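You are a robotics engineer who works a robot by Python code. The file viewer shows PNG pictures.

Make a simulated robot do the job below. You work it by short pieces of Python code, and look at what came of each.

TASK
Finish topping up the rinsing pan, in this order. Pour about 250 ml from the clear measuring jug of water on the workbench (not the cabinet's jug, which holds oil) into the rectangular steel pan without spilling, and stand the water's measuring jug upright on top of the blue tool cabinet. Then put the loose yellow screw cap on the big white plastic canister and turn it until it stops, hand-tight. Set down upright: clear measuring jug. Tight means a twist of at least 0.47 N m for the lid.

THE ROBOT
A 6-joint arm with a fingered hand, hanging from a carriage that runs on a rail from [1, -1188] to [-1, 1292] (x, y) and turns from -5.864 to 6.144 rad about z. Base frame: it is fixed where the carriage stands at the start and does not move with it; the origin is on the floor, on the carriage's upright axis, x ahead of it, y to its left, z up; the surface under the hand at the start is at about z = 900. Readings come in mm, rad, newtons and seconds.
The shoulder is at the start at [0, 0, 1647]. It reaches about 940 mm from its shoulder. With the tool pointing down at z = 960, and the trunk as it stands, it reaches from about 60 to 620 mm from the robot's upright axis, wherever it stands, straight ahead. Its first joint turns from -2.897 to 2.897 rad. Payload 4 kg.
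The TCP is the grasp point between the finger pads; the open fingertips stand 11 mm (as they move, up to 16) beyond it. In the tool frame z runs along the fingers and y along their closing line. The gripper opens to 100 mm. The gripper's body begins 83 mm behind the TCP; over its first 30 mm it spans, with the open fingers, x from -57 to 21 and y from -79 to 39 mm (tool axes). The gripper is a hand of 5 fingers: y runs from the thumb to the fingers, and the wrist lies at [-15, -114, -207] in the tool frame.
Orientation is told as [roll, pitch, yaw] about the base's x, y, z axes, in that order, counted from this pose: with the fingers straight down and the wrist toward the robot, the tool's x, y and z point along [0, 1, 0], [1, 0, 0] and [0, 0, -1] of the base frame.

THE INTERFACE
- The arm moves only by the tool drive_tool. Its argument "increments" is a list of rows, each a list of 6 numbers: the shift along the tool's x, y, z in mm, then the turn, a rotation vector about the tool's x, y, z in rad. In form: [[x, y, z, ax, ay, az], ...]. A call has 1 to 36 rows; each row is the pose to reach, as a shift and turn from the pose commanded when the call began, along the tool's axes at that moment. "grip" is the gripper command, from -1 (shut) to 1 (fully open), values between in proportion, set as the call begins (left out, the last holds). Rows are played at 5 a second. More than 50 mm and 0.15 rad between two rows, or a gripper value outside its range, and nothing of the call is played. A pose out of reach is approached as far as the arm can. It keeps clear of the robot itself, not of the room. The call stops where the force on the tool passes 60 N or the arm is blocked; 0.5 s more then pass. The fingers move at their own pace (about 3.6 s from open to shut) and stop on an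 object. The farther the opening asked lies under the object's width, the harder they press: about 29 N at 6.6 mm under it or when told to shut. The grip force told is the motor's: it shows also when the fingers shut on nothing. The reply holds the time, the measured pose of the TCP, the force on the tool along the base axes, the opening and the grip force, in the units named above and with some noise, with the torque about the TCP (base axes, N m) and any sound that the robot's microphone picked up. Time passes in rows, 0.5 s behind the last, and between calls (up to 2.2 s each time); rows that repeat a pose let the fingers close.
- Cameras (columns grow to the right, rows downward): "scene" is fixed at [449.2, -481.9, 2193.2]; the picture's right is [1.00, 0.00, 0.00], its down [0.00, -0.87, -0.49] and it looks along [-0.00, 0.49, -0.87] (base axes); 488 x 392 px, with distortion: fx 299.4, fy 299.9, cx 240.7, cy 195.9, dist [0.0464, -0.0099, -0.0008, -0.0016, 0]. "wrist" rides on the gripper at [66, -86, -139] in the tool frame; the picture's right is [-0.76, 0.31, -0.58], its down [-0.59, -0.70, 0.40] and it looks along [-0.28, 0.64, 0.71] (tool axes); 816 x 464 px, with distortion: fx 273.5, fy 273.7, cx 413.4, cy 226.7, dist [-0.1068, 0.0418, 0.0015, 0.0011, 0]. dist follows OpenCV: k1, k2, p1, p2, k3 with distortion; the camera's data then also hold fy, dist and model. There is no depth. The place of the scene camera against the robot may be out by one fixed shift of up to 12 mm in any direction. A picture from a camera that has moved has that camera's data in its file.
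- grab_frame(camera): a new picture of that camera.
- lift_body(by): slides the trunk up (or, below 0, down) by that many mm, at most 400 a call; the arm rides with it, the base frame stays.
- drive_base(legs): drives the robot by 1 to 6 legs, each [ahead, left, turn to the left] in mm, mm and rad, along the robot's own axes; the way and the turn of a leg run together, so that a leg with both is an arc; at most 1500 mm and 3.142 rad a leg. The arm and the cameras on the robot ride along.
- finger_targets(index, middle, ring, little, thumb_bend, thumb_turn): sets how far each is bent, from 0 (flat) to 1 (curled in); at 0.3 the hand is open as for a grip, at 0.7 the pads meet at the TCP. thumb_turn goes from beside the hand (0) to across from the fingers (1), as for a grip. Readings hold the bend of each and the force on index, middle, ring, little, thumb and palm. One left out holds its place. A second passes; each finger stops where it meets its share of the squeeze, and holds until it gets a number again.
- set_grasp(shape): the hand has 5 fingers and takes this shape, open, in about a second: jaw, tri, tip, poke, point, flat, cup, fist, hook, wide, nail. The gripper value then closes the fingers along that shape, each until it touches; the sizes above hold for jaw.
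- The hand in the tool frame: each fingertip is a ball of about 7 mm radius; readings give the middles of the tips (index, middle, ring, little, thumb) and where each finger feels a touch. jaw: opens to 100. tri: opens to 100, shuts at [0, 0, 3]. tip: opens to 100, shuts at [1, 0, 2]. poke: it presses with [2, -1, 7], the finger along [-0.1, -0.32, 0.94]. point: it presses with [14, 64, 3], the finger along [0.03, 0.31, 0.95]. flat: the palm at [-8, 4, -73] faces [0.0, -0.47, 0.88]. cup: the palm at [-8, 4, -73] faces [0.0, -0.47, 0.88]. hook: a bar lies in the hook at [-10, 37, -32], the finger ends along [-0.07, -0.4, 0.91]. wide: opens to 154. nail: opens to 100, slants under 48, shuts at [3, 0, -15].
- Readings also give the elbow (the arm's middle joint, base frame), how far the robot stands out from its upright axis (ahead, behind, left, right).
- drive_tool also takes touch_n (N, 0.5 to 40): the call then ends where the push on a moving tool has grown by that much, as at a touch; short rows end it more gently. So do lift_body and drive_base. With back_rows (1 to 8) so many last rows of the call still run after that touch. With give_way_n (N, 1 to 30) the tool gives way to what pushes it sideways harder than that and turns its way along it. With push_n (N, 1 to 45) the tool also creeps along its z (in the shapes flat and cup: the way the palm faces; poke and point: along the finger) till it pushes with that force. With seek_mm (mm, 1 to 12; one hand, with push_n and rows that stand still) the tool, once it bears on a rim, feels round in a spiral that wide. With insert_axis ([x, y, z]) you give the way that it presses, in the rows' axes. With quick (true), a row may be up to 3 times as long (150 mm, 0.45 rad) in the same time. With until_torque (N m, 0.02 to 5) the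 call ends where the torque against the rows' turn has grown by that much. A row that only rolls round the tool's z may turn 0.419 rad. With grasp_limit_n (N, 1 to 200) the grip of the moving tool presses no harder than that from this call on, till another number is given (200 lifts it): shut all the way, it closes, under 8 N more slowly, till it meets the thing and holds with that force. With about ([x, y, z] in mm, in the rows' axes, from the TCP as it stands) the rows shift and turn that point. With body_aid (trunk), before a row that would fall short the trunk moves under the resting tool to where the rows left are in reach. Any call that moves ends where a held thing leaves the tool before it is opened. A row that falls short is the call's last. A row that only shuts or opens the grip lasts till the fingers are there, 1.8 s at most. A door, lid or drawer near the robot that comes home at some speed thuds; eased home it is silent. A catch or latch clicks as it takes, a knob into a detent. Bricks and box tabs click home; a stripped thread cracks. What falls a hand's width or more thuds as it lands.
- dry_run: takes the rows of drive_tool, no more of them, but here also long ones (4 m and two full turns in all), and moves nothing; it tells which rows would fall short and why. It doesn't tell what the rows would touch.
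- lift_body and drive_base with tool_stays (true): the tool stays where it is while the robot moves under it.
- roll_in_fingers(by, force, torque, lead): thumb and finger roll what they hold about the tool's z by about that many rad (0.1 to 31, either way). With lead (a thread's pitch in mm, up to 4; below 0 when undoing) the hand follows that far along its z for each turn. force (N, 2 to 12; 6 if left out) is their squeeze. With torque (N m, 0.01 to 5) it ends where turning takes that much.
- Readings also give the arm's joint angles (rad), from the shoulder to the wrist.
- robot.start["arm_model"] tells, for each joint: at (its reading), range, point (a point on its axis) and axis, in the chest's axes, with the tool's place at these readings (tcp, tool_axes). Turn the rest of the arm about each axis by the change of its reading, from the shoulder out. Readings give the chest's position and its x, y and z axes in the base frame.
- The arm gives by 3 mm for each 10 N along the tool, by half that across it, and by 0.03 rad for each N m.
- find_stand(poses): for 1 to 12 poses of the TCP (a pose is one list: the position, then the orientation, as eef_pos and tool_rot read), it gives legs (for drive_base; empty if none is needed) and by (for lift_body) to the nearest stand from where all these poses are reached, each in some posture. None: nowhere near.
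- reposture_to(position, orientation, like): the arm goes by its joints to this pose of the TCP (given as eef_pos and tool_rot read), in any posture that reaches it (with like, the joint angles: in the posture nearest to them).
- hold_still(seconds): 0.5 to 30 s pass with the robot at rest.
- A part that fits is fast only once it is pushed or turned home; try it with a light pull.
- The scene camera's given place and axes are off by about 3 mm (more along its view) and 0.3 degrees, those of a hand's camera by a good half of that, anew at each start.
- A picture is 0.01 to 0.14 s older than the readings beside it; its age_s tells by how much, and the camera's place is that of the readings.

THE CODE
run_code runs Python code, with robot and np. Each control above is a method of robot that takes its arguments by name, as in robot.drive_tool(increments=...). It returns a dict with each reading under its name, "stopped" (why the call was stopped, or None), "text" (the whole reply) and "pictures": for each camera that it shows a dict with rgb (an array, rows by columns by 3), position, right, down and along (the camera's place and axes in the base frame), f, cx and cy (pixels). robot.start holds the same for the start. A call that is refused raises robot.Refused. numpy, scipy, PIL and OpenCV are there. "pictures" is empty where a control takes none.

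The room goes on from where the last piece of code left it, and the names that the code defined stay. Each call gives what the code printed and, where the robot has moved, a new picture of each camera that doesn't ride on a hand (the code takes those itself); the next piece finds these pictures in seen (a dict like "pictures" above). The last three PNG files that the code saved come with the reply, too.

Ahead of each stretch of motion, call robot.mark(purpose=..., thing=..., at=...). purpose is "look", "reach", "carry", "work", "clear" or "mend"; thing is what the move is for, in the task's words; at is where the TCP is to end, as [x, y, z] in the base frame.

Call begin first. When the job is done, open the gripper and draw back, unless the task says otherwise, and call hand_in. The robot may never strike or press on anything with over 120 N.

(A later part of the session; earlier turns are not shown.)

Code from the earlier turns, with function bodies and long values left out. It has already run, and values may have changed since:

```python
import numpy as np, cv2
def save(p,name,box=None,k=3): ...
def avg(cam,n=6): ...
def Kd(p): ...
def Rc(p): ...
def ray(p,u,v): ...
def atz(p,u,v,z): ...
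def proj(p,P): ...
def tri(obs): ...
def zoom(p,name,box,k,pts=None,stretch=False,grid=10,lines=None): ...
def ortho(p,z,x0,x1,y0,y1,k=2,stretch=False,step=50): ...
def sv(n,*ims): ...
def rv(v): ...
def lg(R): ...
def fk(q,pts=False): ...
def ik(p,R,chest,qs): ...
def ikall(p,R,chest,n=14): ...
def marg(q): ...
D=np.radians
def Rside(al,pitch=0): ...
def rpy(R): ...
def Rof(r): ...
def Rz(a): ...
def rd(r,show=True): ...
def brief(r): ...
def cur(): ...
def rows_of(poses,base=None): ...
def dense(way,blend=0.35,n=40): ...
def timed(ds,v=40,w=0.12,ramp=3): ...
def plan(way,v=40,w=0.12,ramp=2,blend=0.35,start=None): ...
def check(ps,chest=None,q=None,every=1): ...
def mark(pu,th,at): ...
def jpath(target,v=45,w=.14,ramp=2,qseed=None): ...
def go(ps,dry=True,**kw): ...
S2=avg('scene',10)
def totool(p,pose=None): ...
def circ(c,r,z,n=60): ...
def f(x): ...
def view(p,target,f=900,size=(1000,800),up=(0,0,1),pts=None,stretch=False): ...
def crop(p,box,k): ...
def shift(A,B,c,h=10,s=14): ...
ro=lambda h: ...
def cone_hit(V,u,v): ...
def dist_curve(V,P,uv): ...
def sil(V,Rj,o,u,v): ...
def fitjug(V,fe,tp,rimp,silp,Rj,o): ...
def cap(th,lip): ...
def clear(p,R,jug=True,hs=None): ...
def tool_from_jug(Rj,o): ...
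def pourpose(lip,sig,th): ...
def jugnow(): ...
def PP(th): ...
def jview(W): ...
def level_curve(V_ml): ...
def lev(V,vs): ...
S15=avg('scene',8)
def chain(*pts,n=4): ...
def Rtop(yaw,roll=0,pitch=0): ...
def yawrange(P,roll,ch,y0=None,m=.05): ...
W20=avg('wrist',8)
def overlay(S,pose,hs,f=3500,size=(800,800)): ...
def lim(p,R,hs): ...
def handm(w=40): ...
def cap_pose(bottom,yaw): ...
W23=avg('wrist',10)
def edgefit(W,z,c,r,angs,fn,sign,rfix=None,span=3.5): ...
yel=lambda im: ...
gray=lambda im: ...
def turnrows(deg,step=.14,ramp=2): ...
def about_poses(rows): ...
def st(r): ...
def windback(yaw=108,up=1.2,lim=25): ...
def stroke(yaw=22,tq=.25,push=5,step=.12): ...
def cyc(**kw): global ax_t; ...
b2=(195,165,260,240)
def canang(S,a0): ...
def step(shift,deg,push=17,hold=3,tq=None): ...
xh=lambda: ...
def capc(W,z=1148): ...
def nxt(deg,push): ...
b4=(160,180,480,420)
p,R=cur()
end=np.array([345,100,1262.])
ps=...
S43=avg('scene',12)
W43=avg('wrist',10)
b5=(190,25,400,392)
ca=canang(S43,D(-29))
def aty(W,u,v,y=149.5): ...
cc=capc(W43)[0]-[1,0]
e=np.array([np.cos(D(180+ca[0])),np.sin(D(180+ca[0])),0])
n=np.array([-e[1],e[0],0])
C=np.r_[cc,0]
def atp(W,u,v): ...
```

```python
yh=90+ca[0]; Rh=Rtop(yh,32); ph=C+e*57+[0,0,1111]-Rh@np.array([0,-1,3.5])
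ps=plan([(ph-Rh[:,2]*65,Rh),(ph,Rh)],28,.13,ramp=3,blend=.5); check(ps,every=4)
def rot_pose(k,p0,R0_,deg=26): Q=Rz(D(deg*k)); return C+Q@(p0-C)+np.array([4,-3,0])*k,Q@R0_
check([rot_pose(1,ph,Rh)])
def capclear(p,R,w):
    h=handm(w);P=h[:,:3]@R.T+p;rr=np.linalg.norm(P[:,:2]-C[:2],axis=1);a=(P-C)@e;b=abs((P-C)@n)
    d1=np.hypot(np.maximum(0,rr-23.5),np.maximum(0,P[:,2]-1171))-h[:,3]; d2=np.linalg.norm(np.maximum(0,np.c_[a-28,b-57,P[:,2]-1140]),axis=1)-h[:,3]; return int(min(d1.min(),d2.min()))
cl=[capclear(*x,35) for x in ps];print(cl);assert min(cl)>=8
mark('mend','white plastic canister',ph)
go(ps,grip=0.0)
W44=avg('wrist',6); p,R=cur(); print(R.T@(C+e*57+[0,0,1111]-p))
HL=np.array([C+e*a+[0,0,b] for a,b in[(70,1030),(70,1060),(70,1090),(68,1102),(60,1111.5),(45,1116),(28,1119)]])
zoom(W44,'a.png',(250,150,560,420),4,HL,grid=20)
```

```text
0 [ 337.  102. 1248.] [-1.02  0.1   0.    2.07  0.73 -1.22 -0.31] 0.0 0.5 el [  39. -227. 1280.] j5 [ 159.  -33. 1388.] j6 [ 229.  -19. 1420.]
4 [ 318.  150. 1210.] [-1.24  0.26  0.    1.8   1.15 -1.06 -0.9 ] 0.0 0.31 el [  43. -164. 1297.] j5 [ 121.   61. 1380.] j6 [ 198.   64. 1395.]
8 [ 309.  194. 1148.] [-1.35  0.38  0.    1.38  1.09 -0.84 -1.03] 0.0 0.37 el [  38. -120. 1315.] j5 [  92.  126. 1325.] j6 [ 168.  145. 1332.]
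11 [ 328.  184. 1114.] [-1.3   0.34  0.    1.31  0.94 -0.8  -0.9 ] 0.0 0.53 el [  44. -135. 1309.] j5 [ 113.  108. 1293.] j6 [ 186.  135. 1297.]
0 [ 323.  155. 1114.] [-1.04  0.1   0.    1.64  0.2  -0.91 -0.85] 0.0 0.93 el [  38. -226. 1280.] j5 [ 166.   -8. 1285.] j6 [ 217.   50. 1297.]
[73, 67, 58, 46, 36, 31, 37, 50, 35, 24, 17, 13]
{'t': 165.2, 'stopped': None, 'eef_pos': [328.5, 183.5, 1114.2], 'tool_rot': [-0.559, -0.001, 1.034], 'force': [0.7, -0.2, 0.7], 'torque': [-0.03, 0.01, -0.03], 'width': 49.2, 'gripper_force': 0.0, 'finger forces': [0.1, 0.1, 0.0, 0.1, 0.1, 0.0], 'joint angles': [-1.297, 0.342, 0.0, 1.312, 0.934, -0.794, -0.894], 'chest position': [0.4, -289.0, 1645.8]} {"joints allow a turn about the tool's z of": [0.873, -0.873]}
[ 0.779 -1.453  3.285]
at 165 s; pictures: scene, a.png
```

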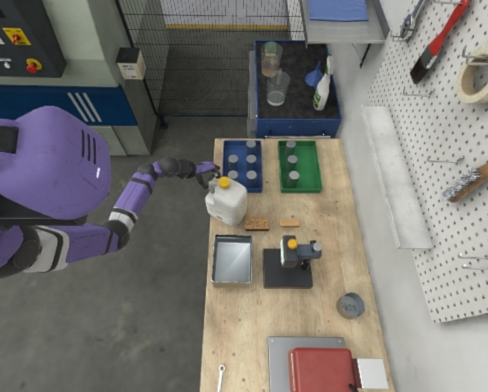

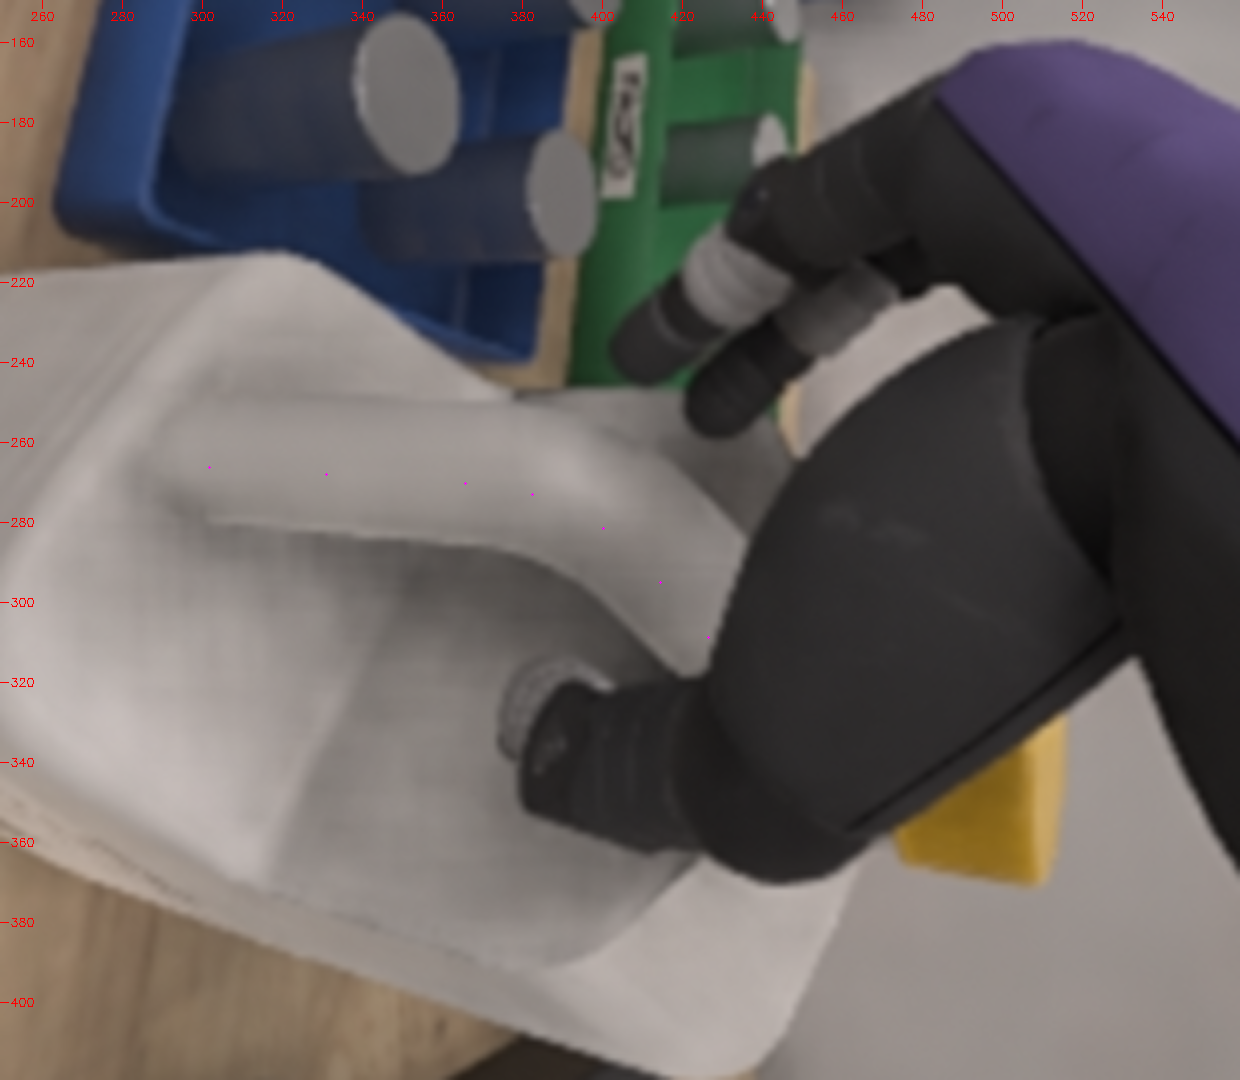

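```python
r=brief(robot.drive_tool(increments=[[0,0.5,2,0,0,0]]*4,grip=-1,grasp_limit_n=20)); print(r['fingertips'])
assert r['gripper_force']>12 and np.linalg.norm(r['mean force'])<4 and r['width']>8
p,R=cur(); ks=np.cumsum([1,2,3,3,3,3,3,3,3,3,2,1]);ks=ks/ks[-1]
ps=[(a+[0,0,min(1,3*k)*1.5],b) for k in ks for a,b in[rot_pose(k,p,R,28)]]
mark('mend','white plastic canister',ps[-1][0])
go(ps,touch_n=10)
S45=avg('scene',10);W45=avg('wrist',6); print([canang(S45,D(a)) for a in(-3,-10,-18)])
sv('a.png',crop(S15,b2,8),crop(S43,b2,8),crop(S45,b2,8)); sv('b.png',crop(W44,b4,2.6),crop(W45,b4,2.6))
```

```text
{'t': 166.5, 'stopped': None, 'eef_pos': [330.7, 182.4, 1112.6], 'tool_rot': [-0.559, -0.001, 1.034], 'force': [0.3, -0.6, 0.2], 'torque': [-0.03, -0.04, 0.02], 'width': 23.8, 'gripper_force': 0.0, 'finger forces': [0.1, 0.1, 0.1, 0.0, 0.3, 0.0], 'joint angles': [-1.29, 0.342, 0.0, 1.307, 0.922, -0.789, -0.885], 'chest position': [0.4, -289.0, 1645.8]} {'mean force': [0.11, 0.07, -0.08], "joints allow a turn about the tool's z of": [0.873, -1.745]}
[[9.0, 19.0, 4.5], [-8.0, 15.4, 4.3], [-23.7, -16.8, -40.9], [-33.6, -16.3, -48.1], [1.1, -20.5, 2.9]]
Traceback (most recent call last):
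  File "code75", line 3, in <module>
    assert r['gripper_force']>12 and np.linalg.norm(r['mean force'])<4 and r['width']>8
           ^^^^^^^^^^^^^^^^^^^^^^^^^^^^^^^^^^^^^^^^^^^^^^^^^^^^^^^^^^^^^^^^^^^^^^^^^^^^
AssertionError
at 167 s; pictures: scene
```

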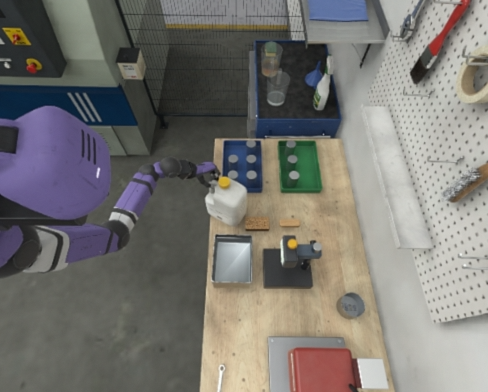

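```python
r=brief(robot.hold_still(seconds=0.8)); print(r['fingertips'])
assert r['gripper_force']>12 and np.linalg.norm(r['mean force'])<4 and r['width']>8
p,R=cur(); ks=np.cumsum([1,2,3,3,3,3,3,3,3,3,2,1]);ks=ks/ks[-1]
ps=[(a+[0,0,min(1,3*k)*1.5],b) for k in ks for a,b in[rot_pose(k,p,R,28)]]
mark('mend','white plastic canister',ps[-1][0])
go(ps,touch_n=10)
S45=avg('scene',10);W45=avg('wrist',6); print([canang(S45,D(a)) for a in(-3,-10,-18)])
sv('a.png',crop(S15,b2,8),crop(S43,b2,8),crop(S45,b2,8)); sv('b.png',crop(W44,b4,2.6),crop(W45,b4,2.6))
```

```text
{'t': 167.5, 'stopped': None, 'eef_pos': [331.6, 182.0, 1111.3], 'tool_rot': [-0.559, -0.001, 1.034], 'force': [2.2, 0.3, -0.1], 'torque': [0.01, 0.0, -0.01], 'width': 15.1, 'gripper_force': 14.2, 'finger forces': [5.9, 5.1, 0.0, 0.0, 11.1, 0.1], 'joint angles': [-1.288, 0.342, 0.0, 1.306, 0.92, -0.789, -0.883], 'chest position': [0.5, -289.1, 1645.8]} {'mean force': [1.06, 0.09, -0.02], 'touch': [[9.1, 9.2, 0.9], [-4.8, 5.5, 0.5], None, None, [1.4, -12.7, 0.5]]}
[[9.1, 13.7, 2.4], [-8.3, 8.5, 3.9], [-23.1, -17.1, -43.5], [-33.2, -16.5, -51.9], [1.0, -18.2, 2.9]]
{'t': 170.4, 'stopped': None, 'eef_pos': [324.6, 155.0, 1113.2], 'tool_rot': [-0.56, 0.001, 1.519], 'force': [-3.4, -0.4, 0.3], 'torque': [-0.07, -0.04, -0.01], 'width': 3.9, 'gripper_force': 20.2, 'finger forces': [12.6, 12.0, 0.1, 0.0, 19.6, 0.0], 'joint angles': [-1.012, 0.096, 0.0, 1.637, 0.12, -0.902, -0.833], 'chest position': [0.3, -289.0, 1647.0]} {'touch': [[6.9, 6.7, -3.8], [-10.1, -6.9, 4.7], None, None, [-1.2, -10.5, -1.4]], "joints allow a turn about the tool's z of": [1.571, -1.571]}
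[(np.float64(-9.1), np.float64(65.9)), (np.float64(-10.6), np.float64(66.1)), (np.float64(-12.7), np.float64(66.2))]
at 170 s; pictures: scene, a.png, b.png
```

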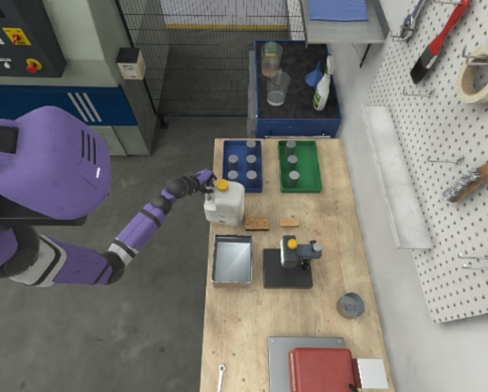

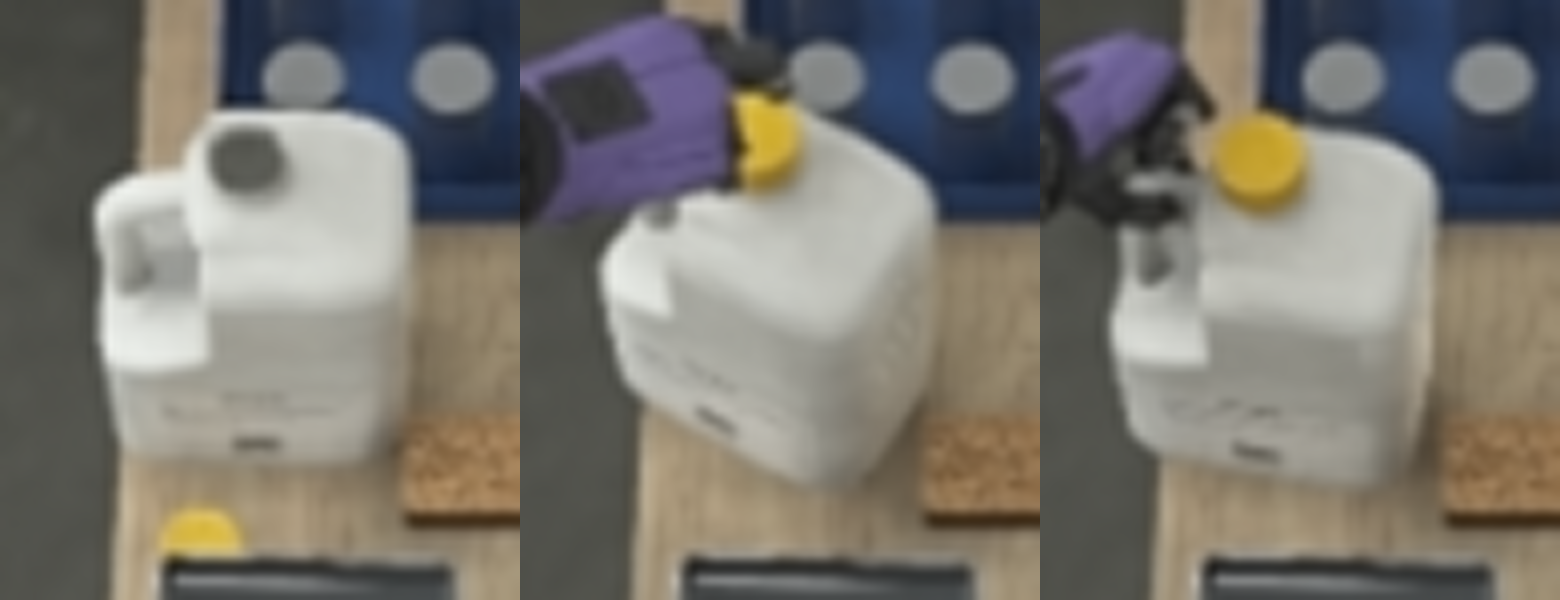

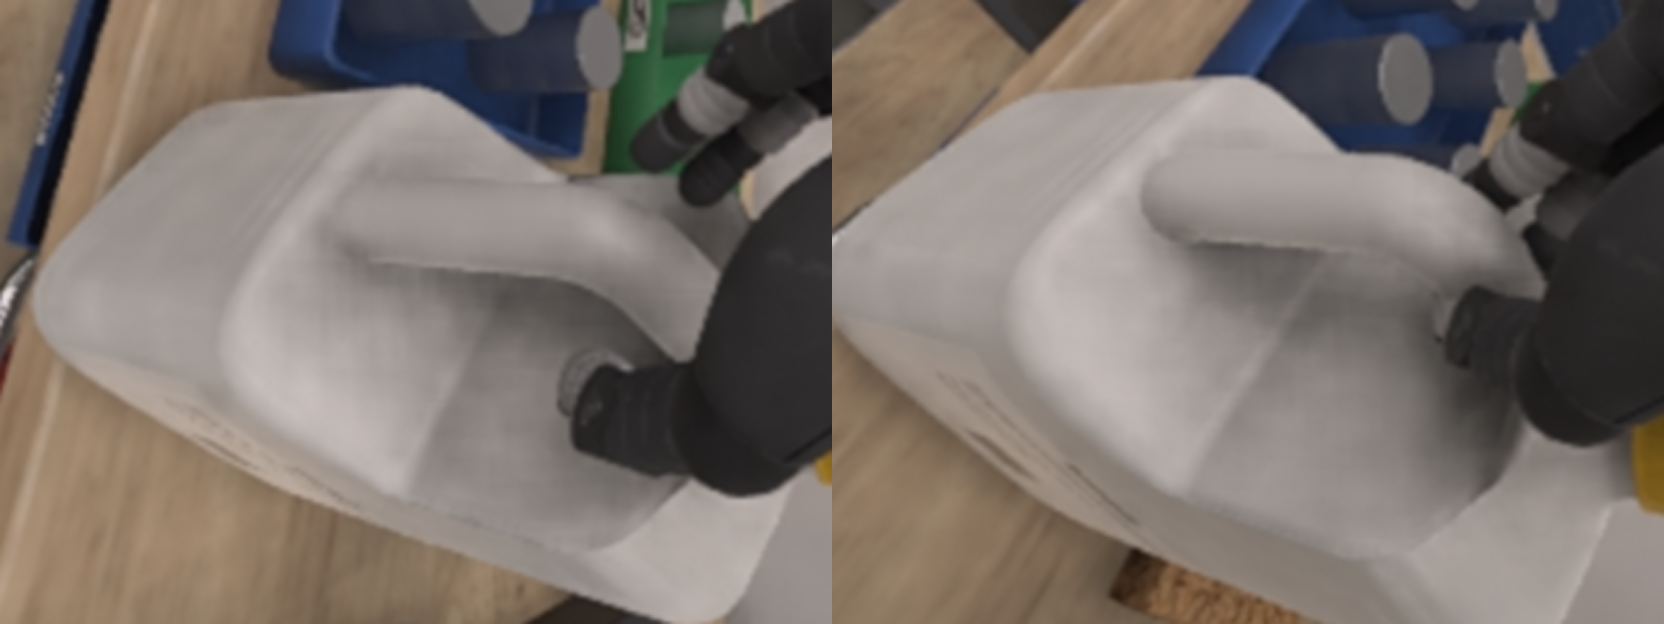

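```python
p,R=cur(); end=p-R[:,2]*130+[0,0,15]
mark('clear','white plastic canister',end)
r=brief(robot.drive_tool(increments=[[0,0,0,0,0,0]]*7,grip=1)); print(r['fingertips'])
assert r['width']>36 and max(r['finger forces'])<1 and r['fingertips'][1][1]>16
p,R=cur(); go(plan([(p-R[:,2]*60,R),(end,R)],28,.1,ramp=3))
S46=avg('scene',12);W46=avg('wrist',10); print([canang(S46,D(a)) for a in(-8,-12)],atz(S46,222,184,1170))
save(W46,'a.png',k=2); sv('b.png',crop(S2,b5,3.2),crop(S46,b5,3.2))
sv('c.png',ortho(S15,901,270,500,20,250,3.5,True,20),ortho(S46,901,270,500,20,250,3.5,True,20))
```

```text
{'t': 173.1, 'stopped': None, 'eef_pos': [325.7, 156.2, 1114.8], 'tool_rot': [-0.561, 0.0, 1.522], 'force': [-0.4, -0.8, -0.3], 'torque': [0.01, 0.0, 0.04], 'width': 99.4, 'gripper_force': 0.1, 'finger forces': [0.0, 0.1, 0.0, 0.0, 0.0, 0.1], 'joint angles': [-1.009, 0.096, 0.0, 1.637, 0.113, -0.906, -0.831], 'chest position': [0.5, -288.9, 1647.0]} {'mean force': [-0.62, 0.13, -0.54], "joints allow a turn about the tool's z of": [1.571, -1.571]}
[[7.9, 55.2, 0.1], [-8.8, 57.1, 4.4], [-24.2, -16.8, -41.4], [-33.2, -16.0, -48.5], [-1.5, -57.8, 2.5]]
{'t': 175.4, 'stopped': None, 'eef_pos': [254.6, 156.8, 1238.3], 'tool_rot': [-0.561, -0.002, 1.523], 'force': [-0.4, 0.3, 0.2], 'torque': [0.02, -0.01, 0.02], 'width': 99.4, 'gripper_force': 0.1, 'finger forces': [0.0, 0.0, 0.1, 0.0, 0.0, 0.0], 'joint angles': [-1.333, 0.18, 0.0, 1.99, 1.044, -1.216, -1.527], 'chest position': [0.5, -288.9, 1647.0]} {"joints allow a turn about the tool's z of": [0.873, -0.175]}
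[(np.float64(-10.3), np.float64(65.9)), (np.float64(-10.9), np.float64(66.0))] [ 373.107  139.959 1170.   ]
at 175 s; pictures: scene, a.png, b.png, c.png
```

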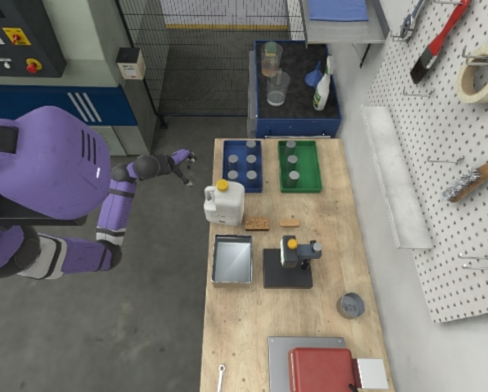

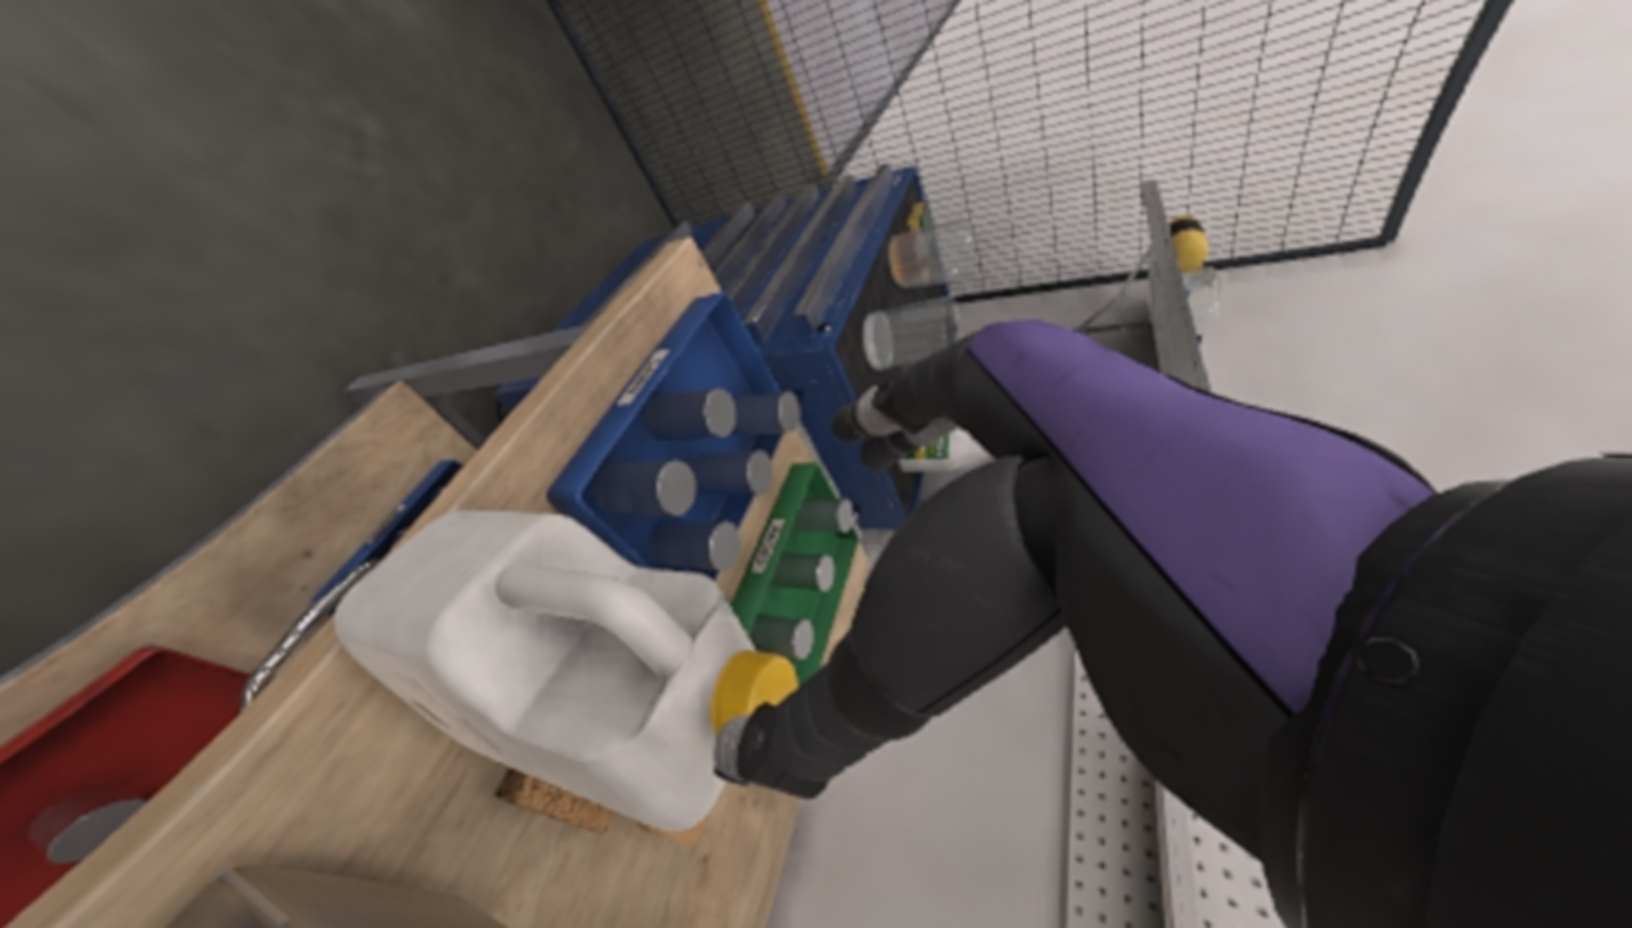

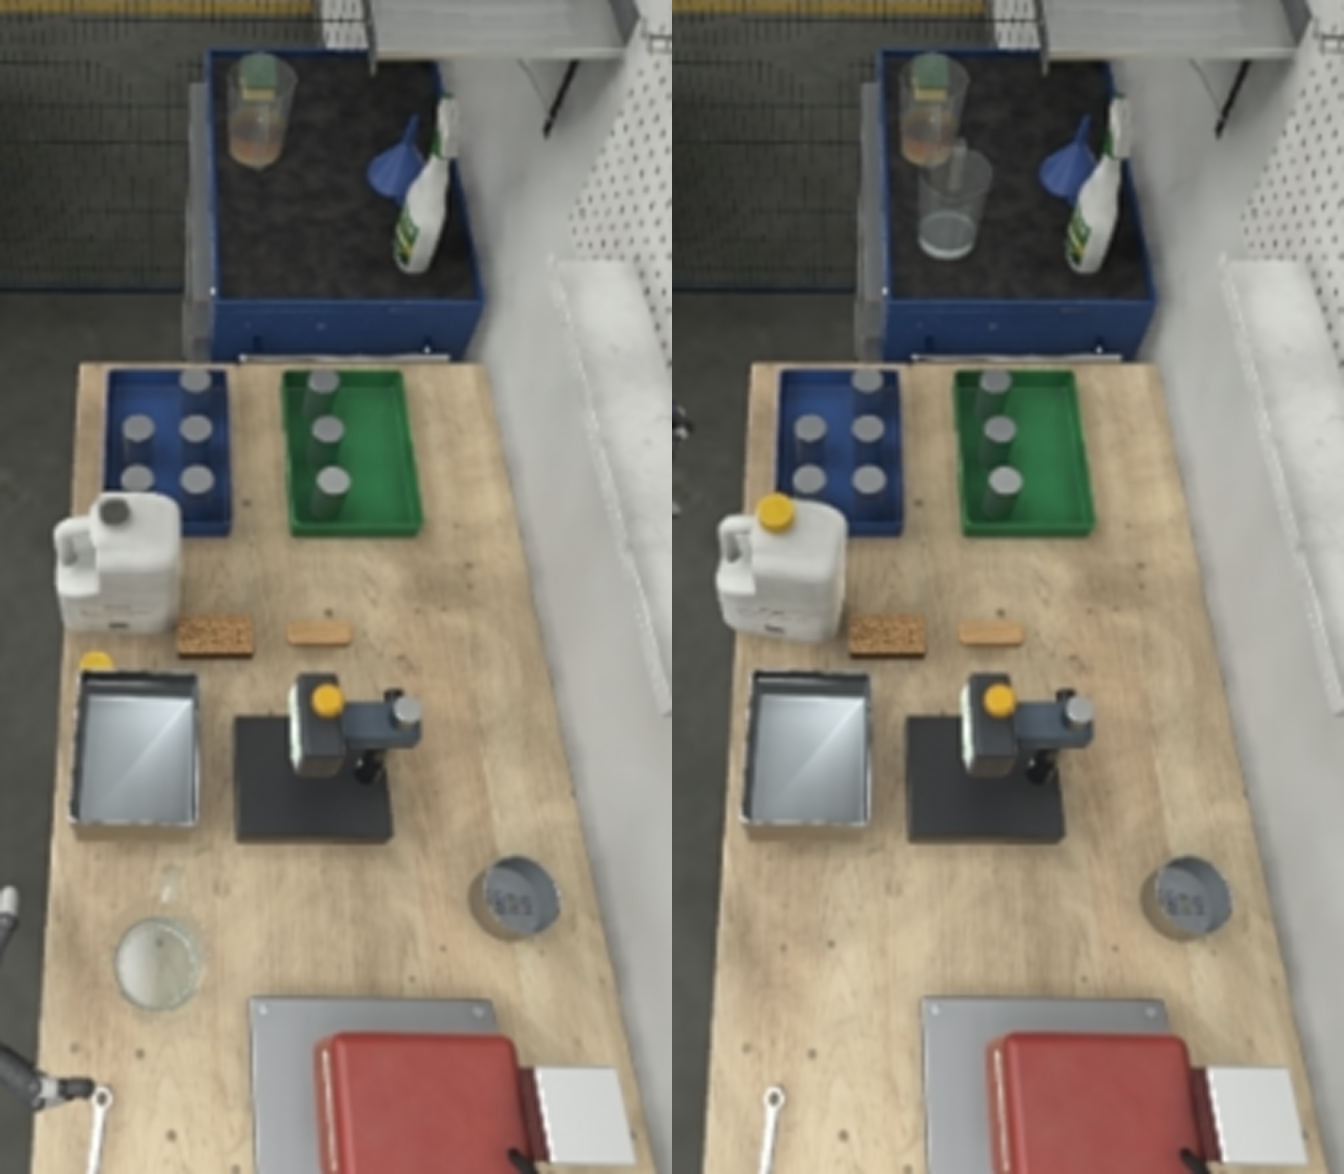

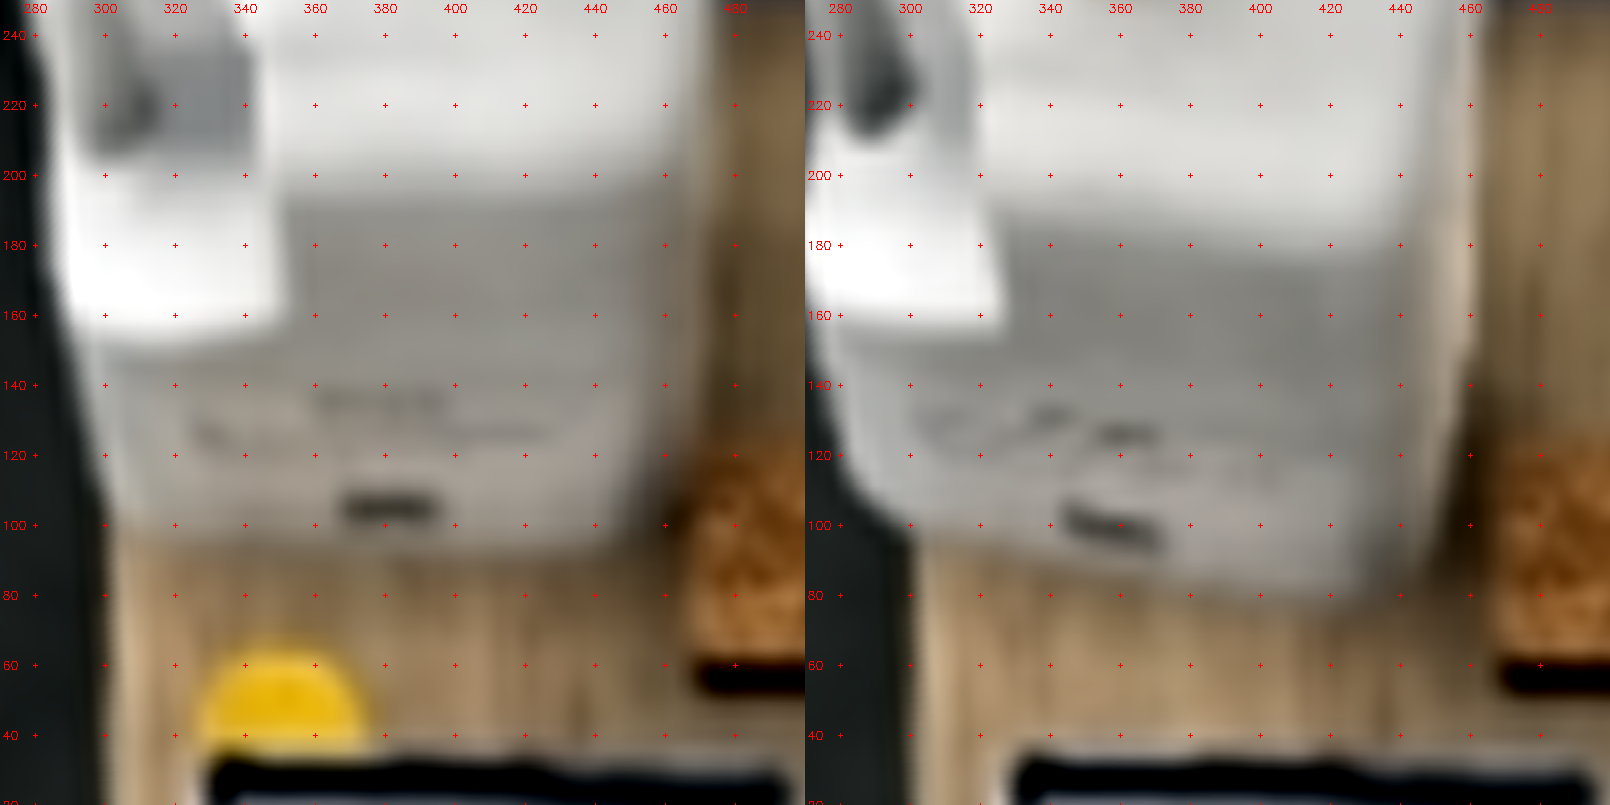

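Request:
hand_in()

```text
Handed in.
```

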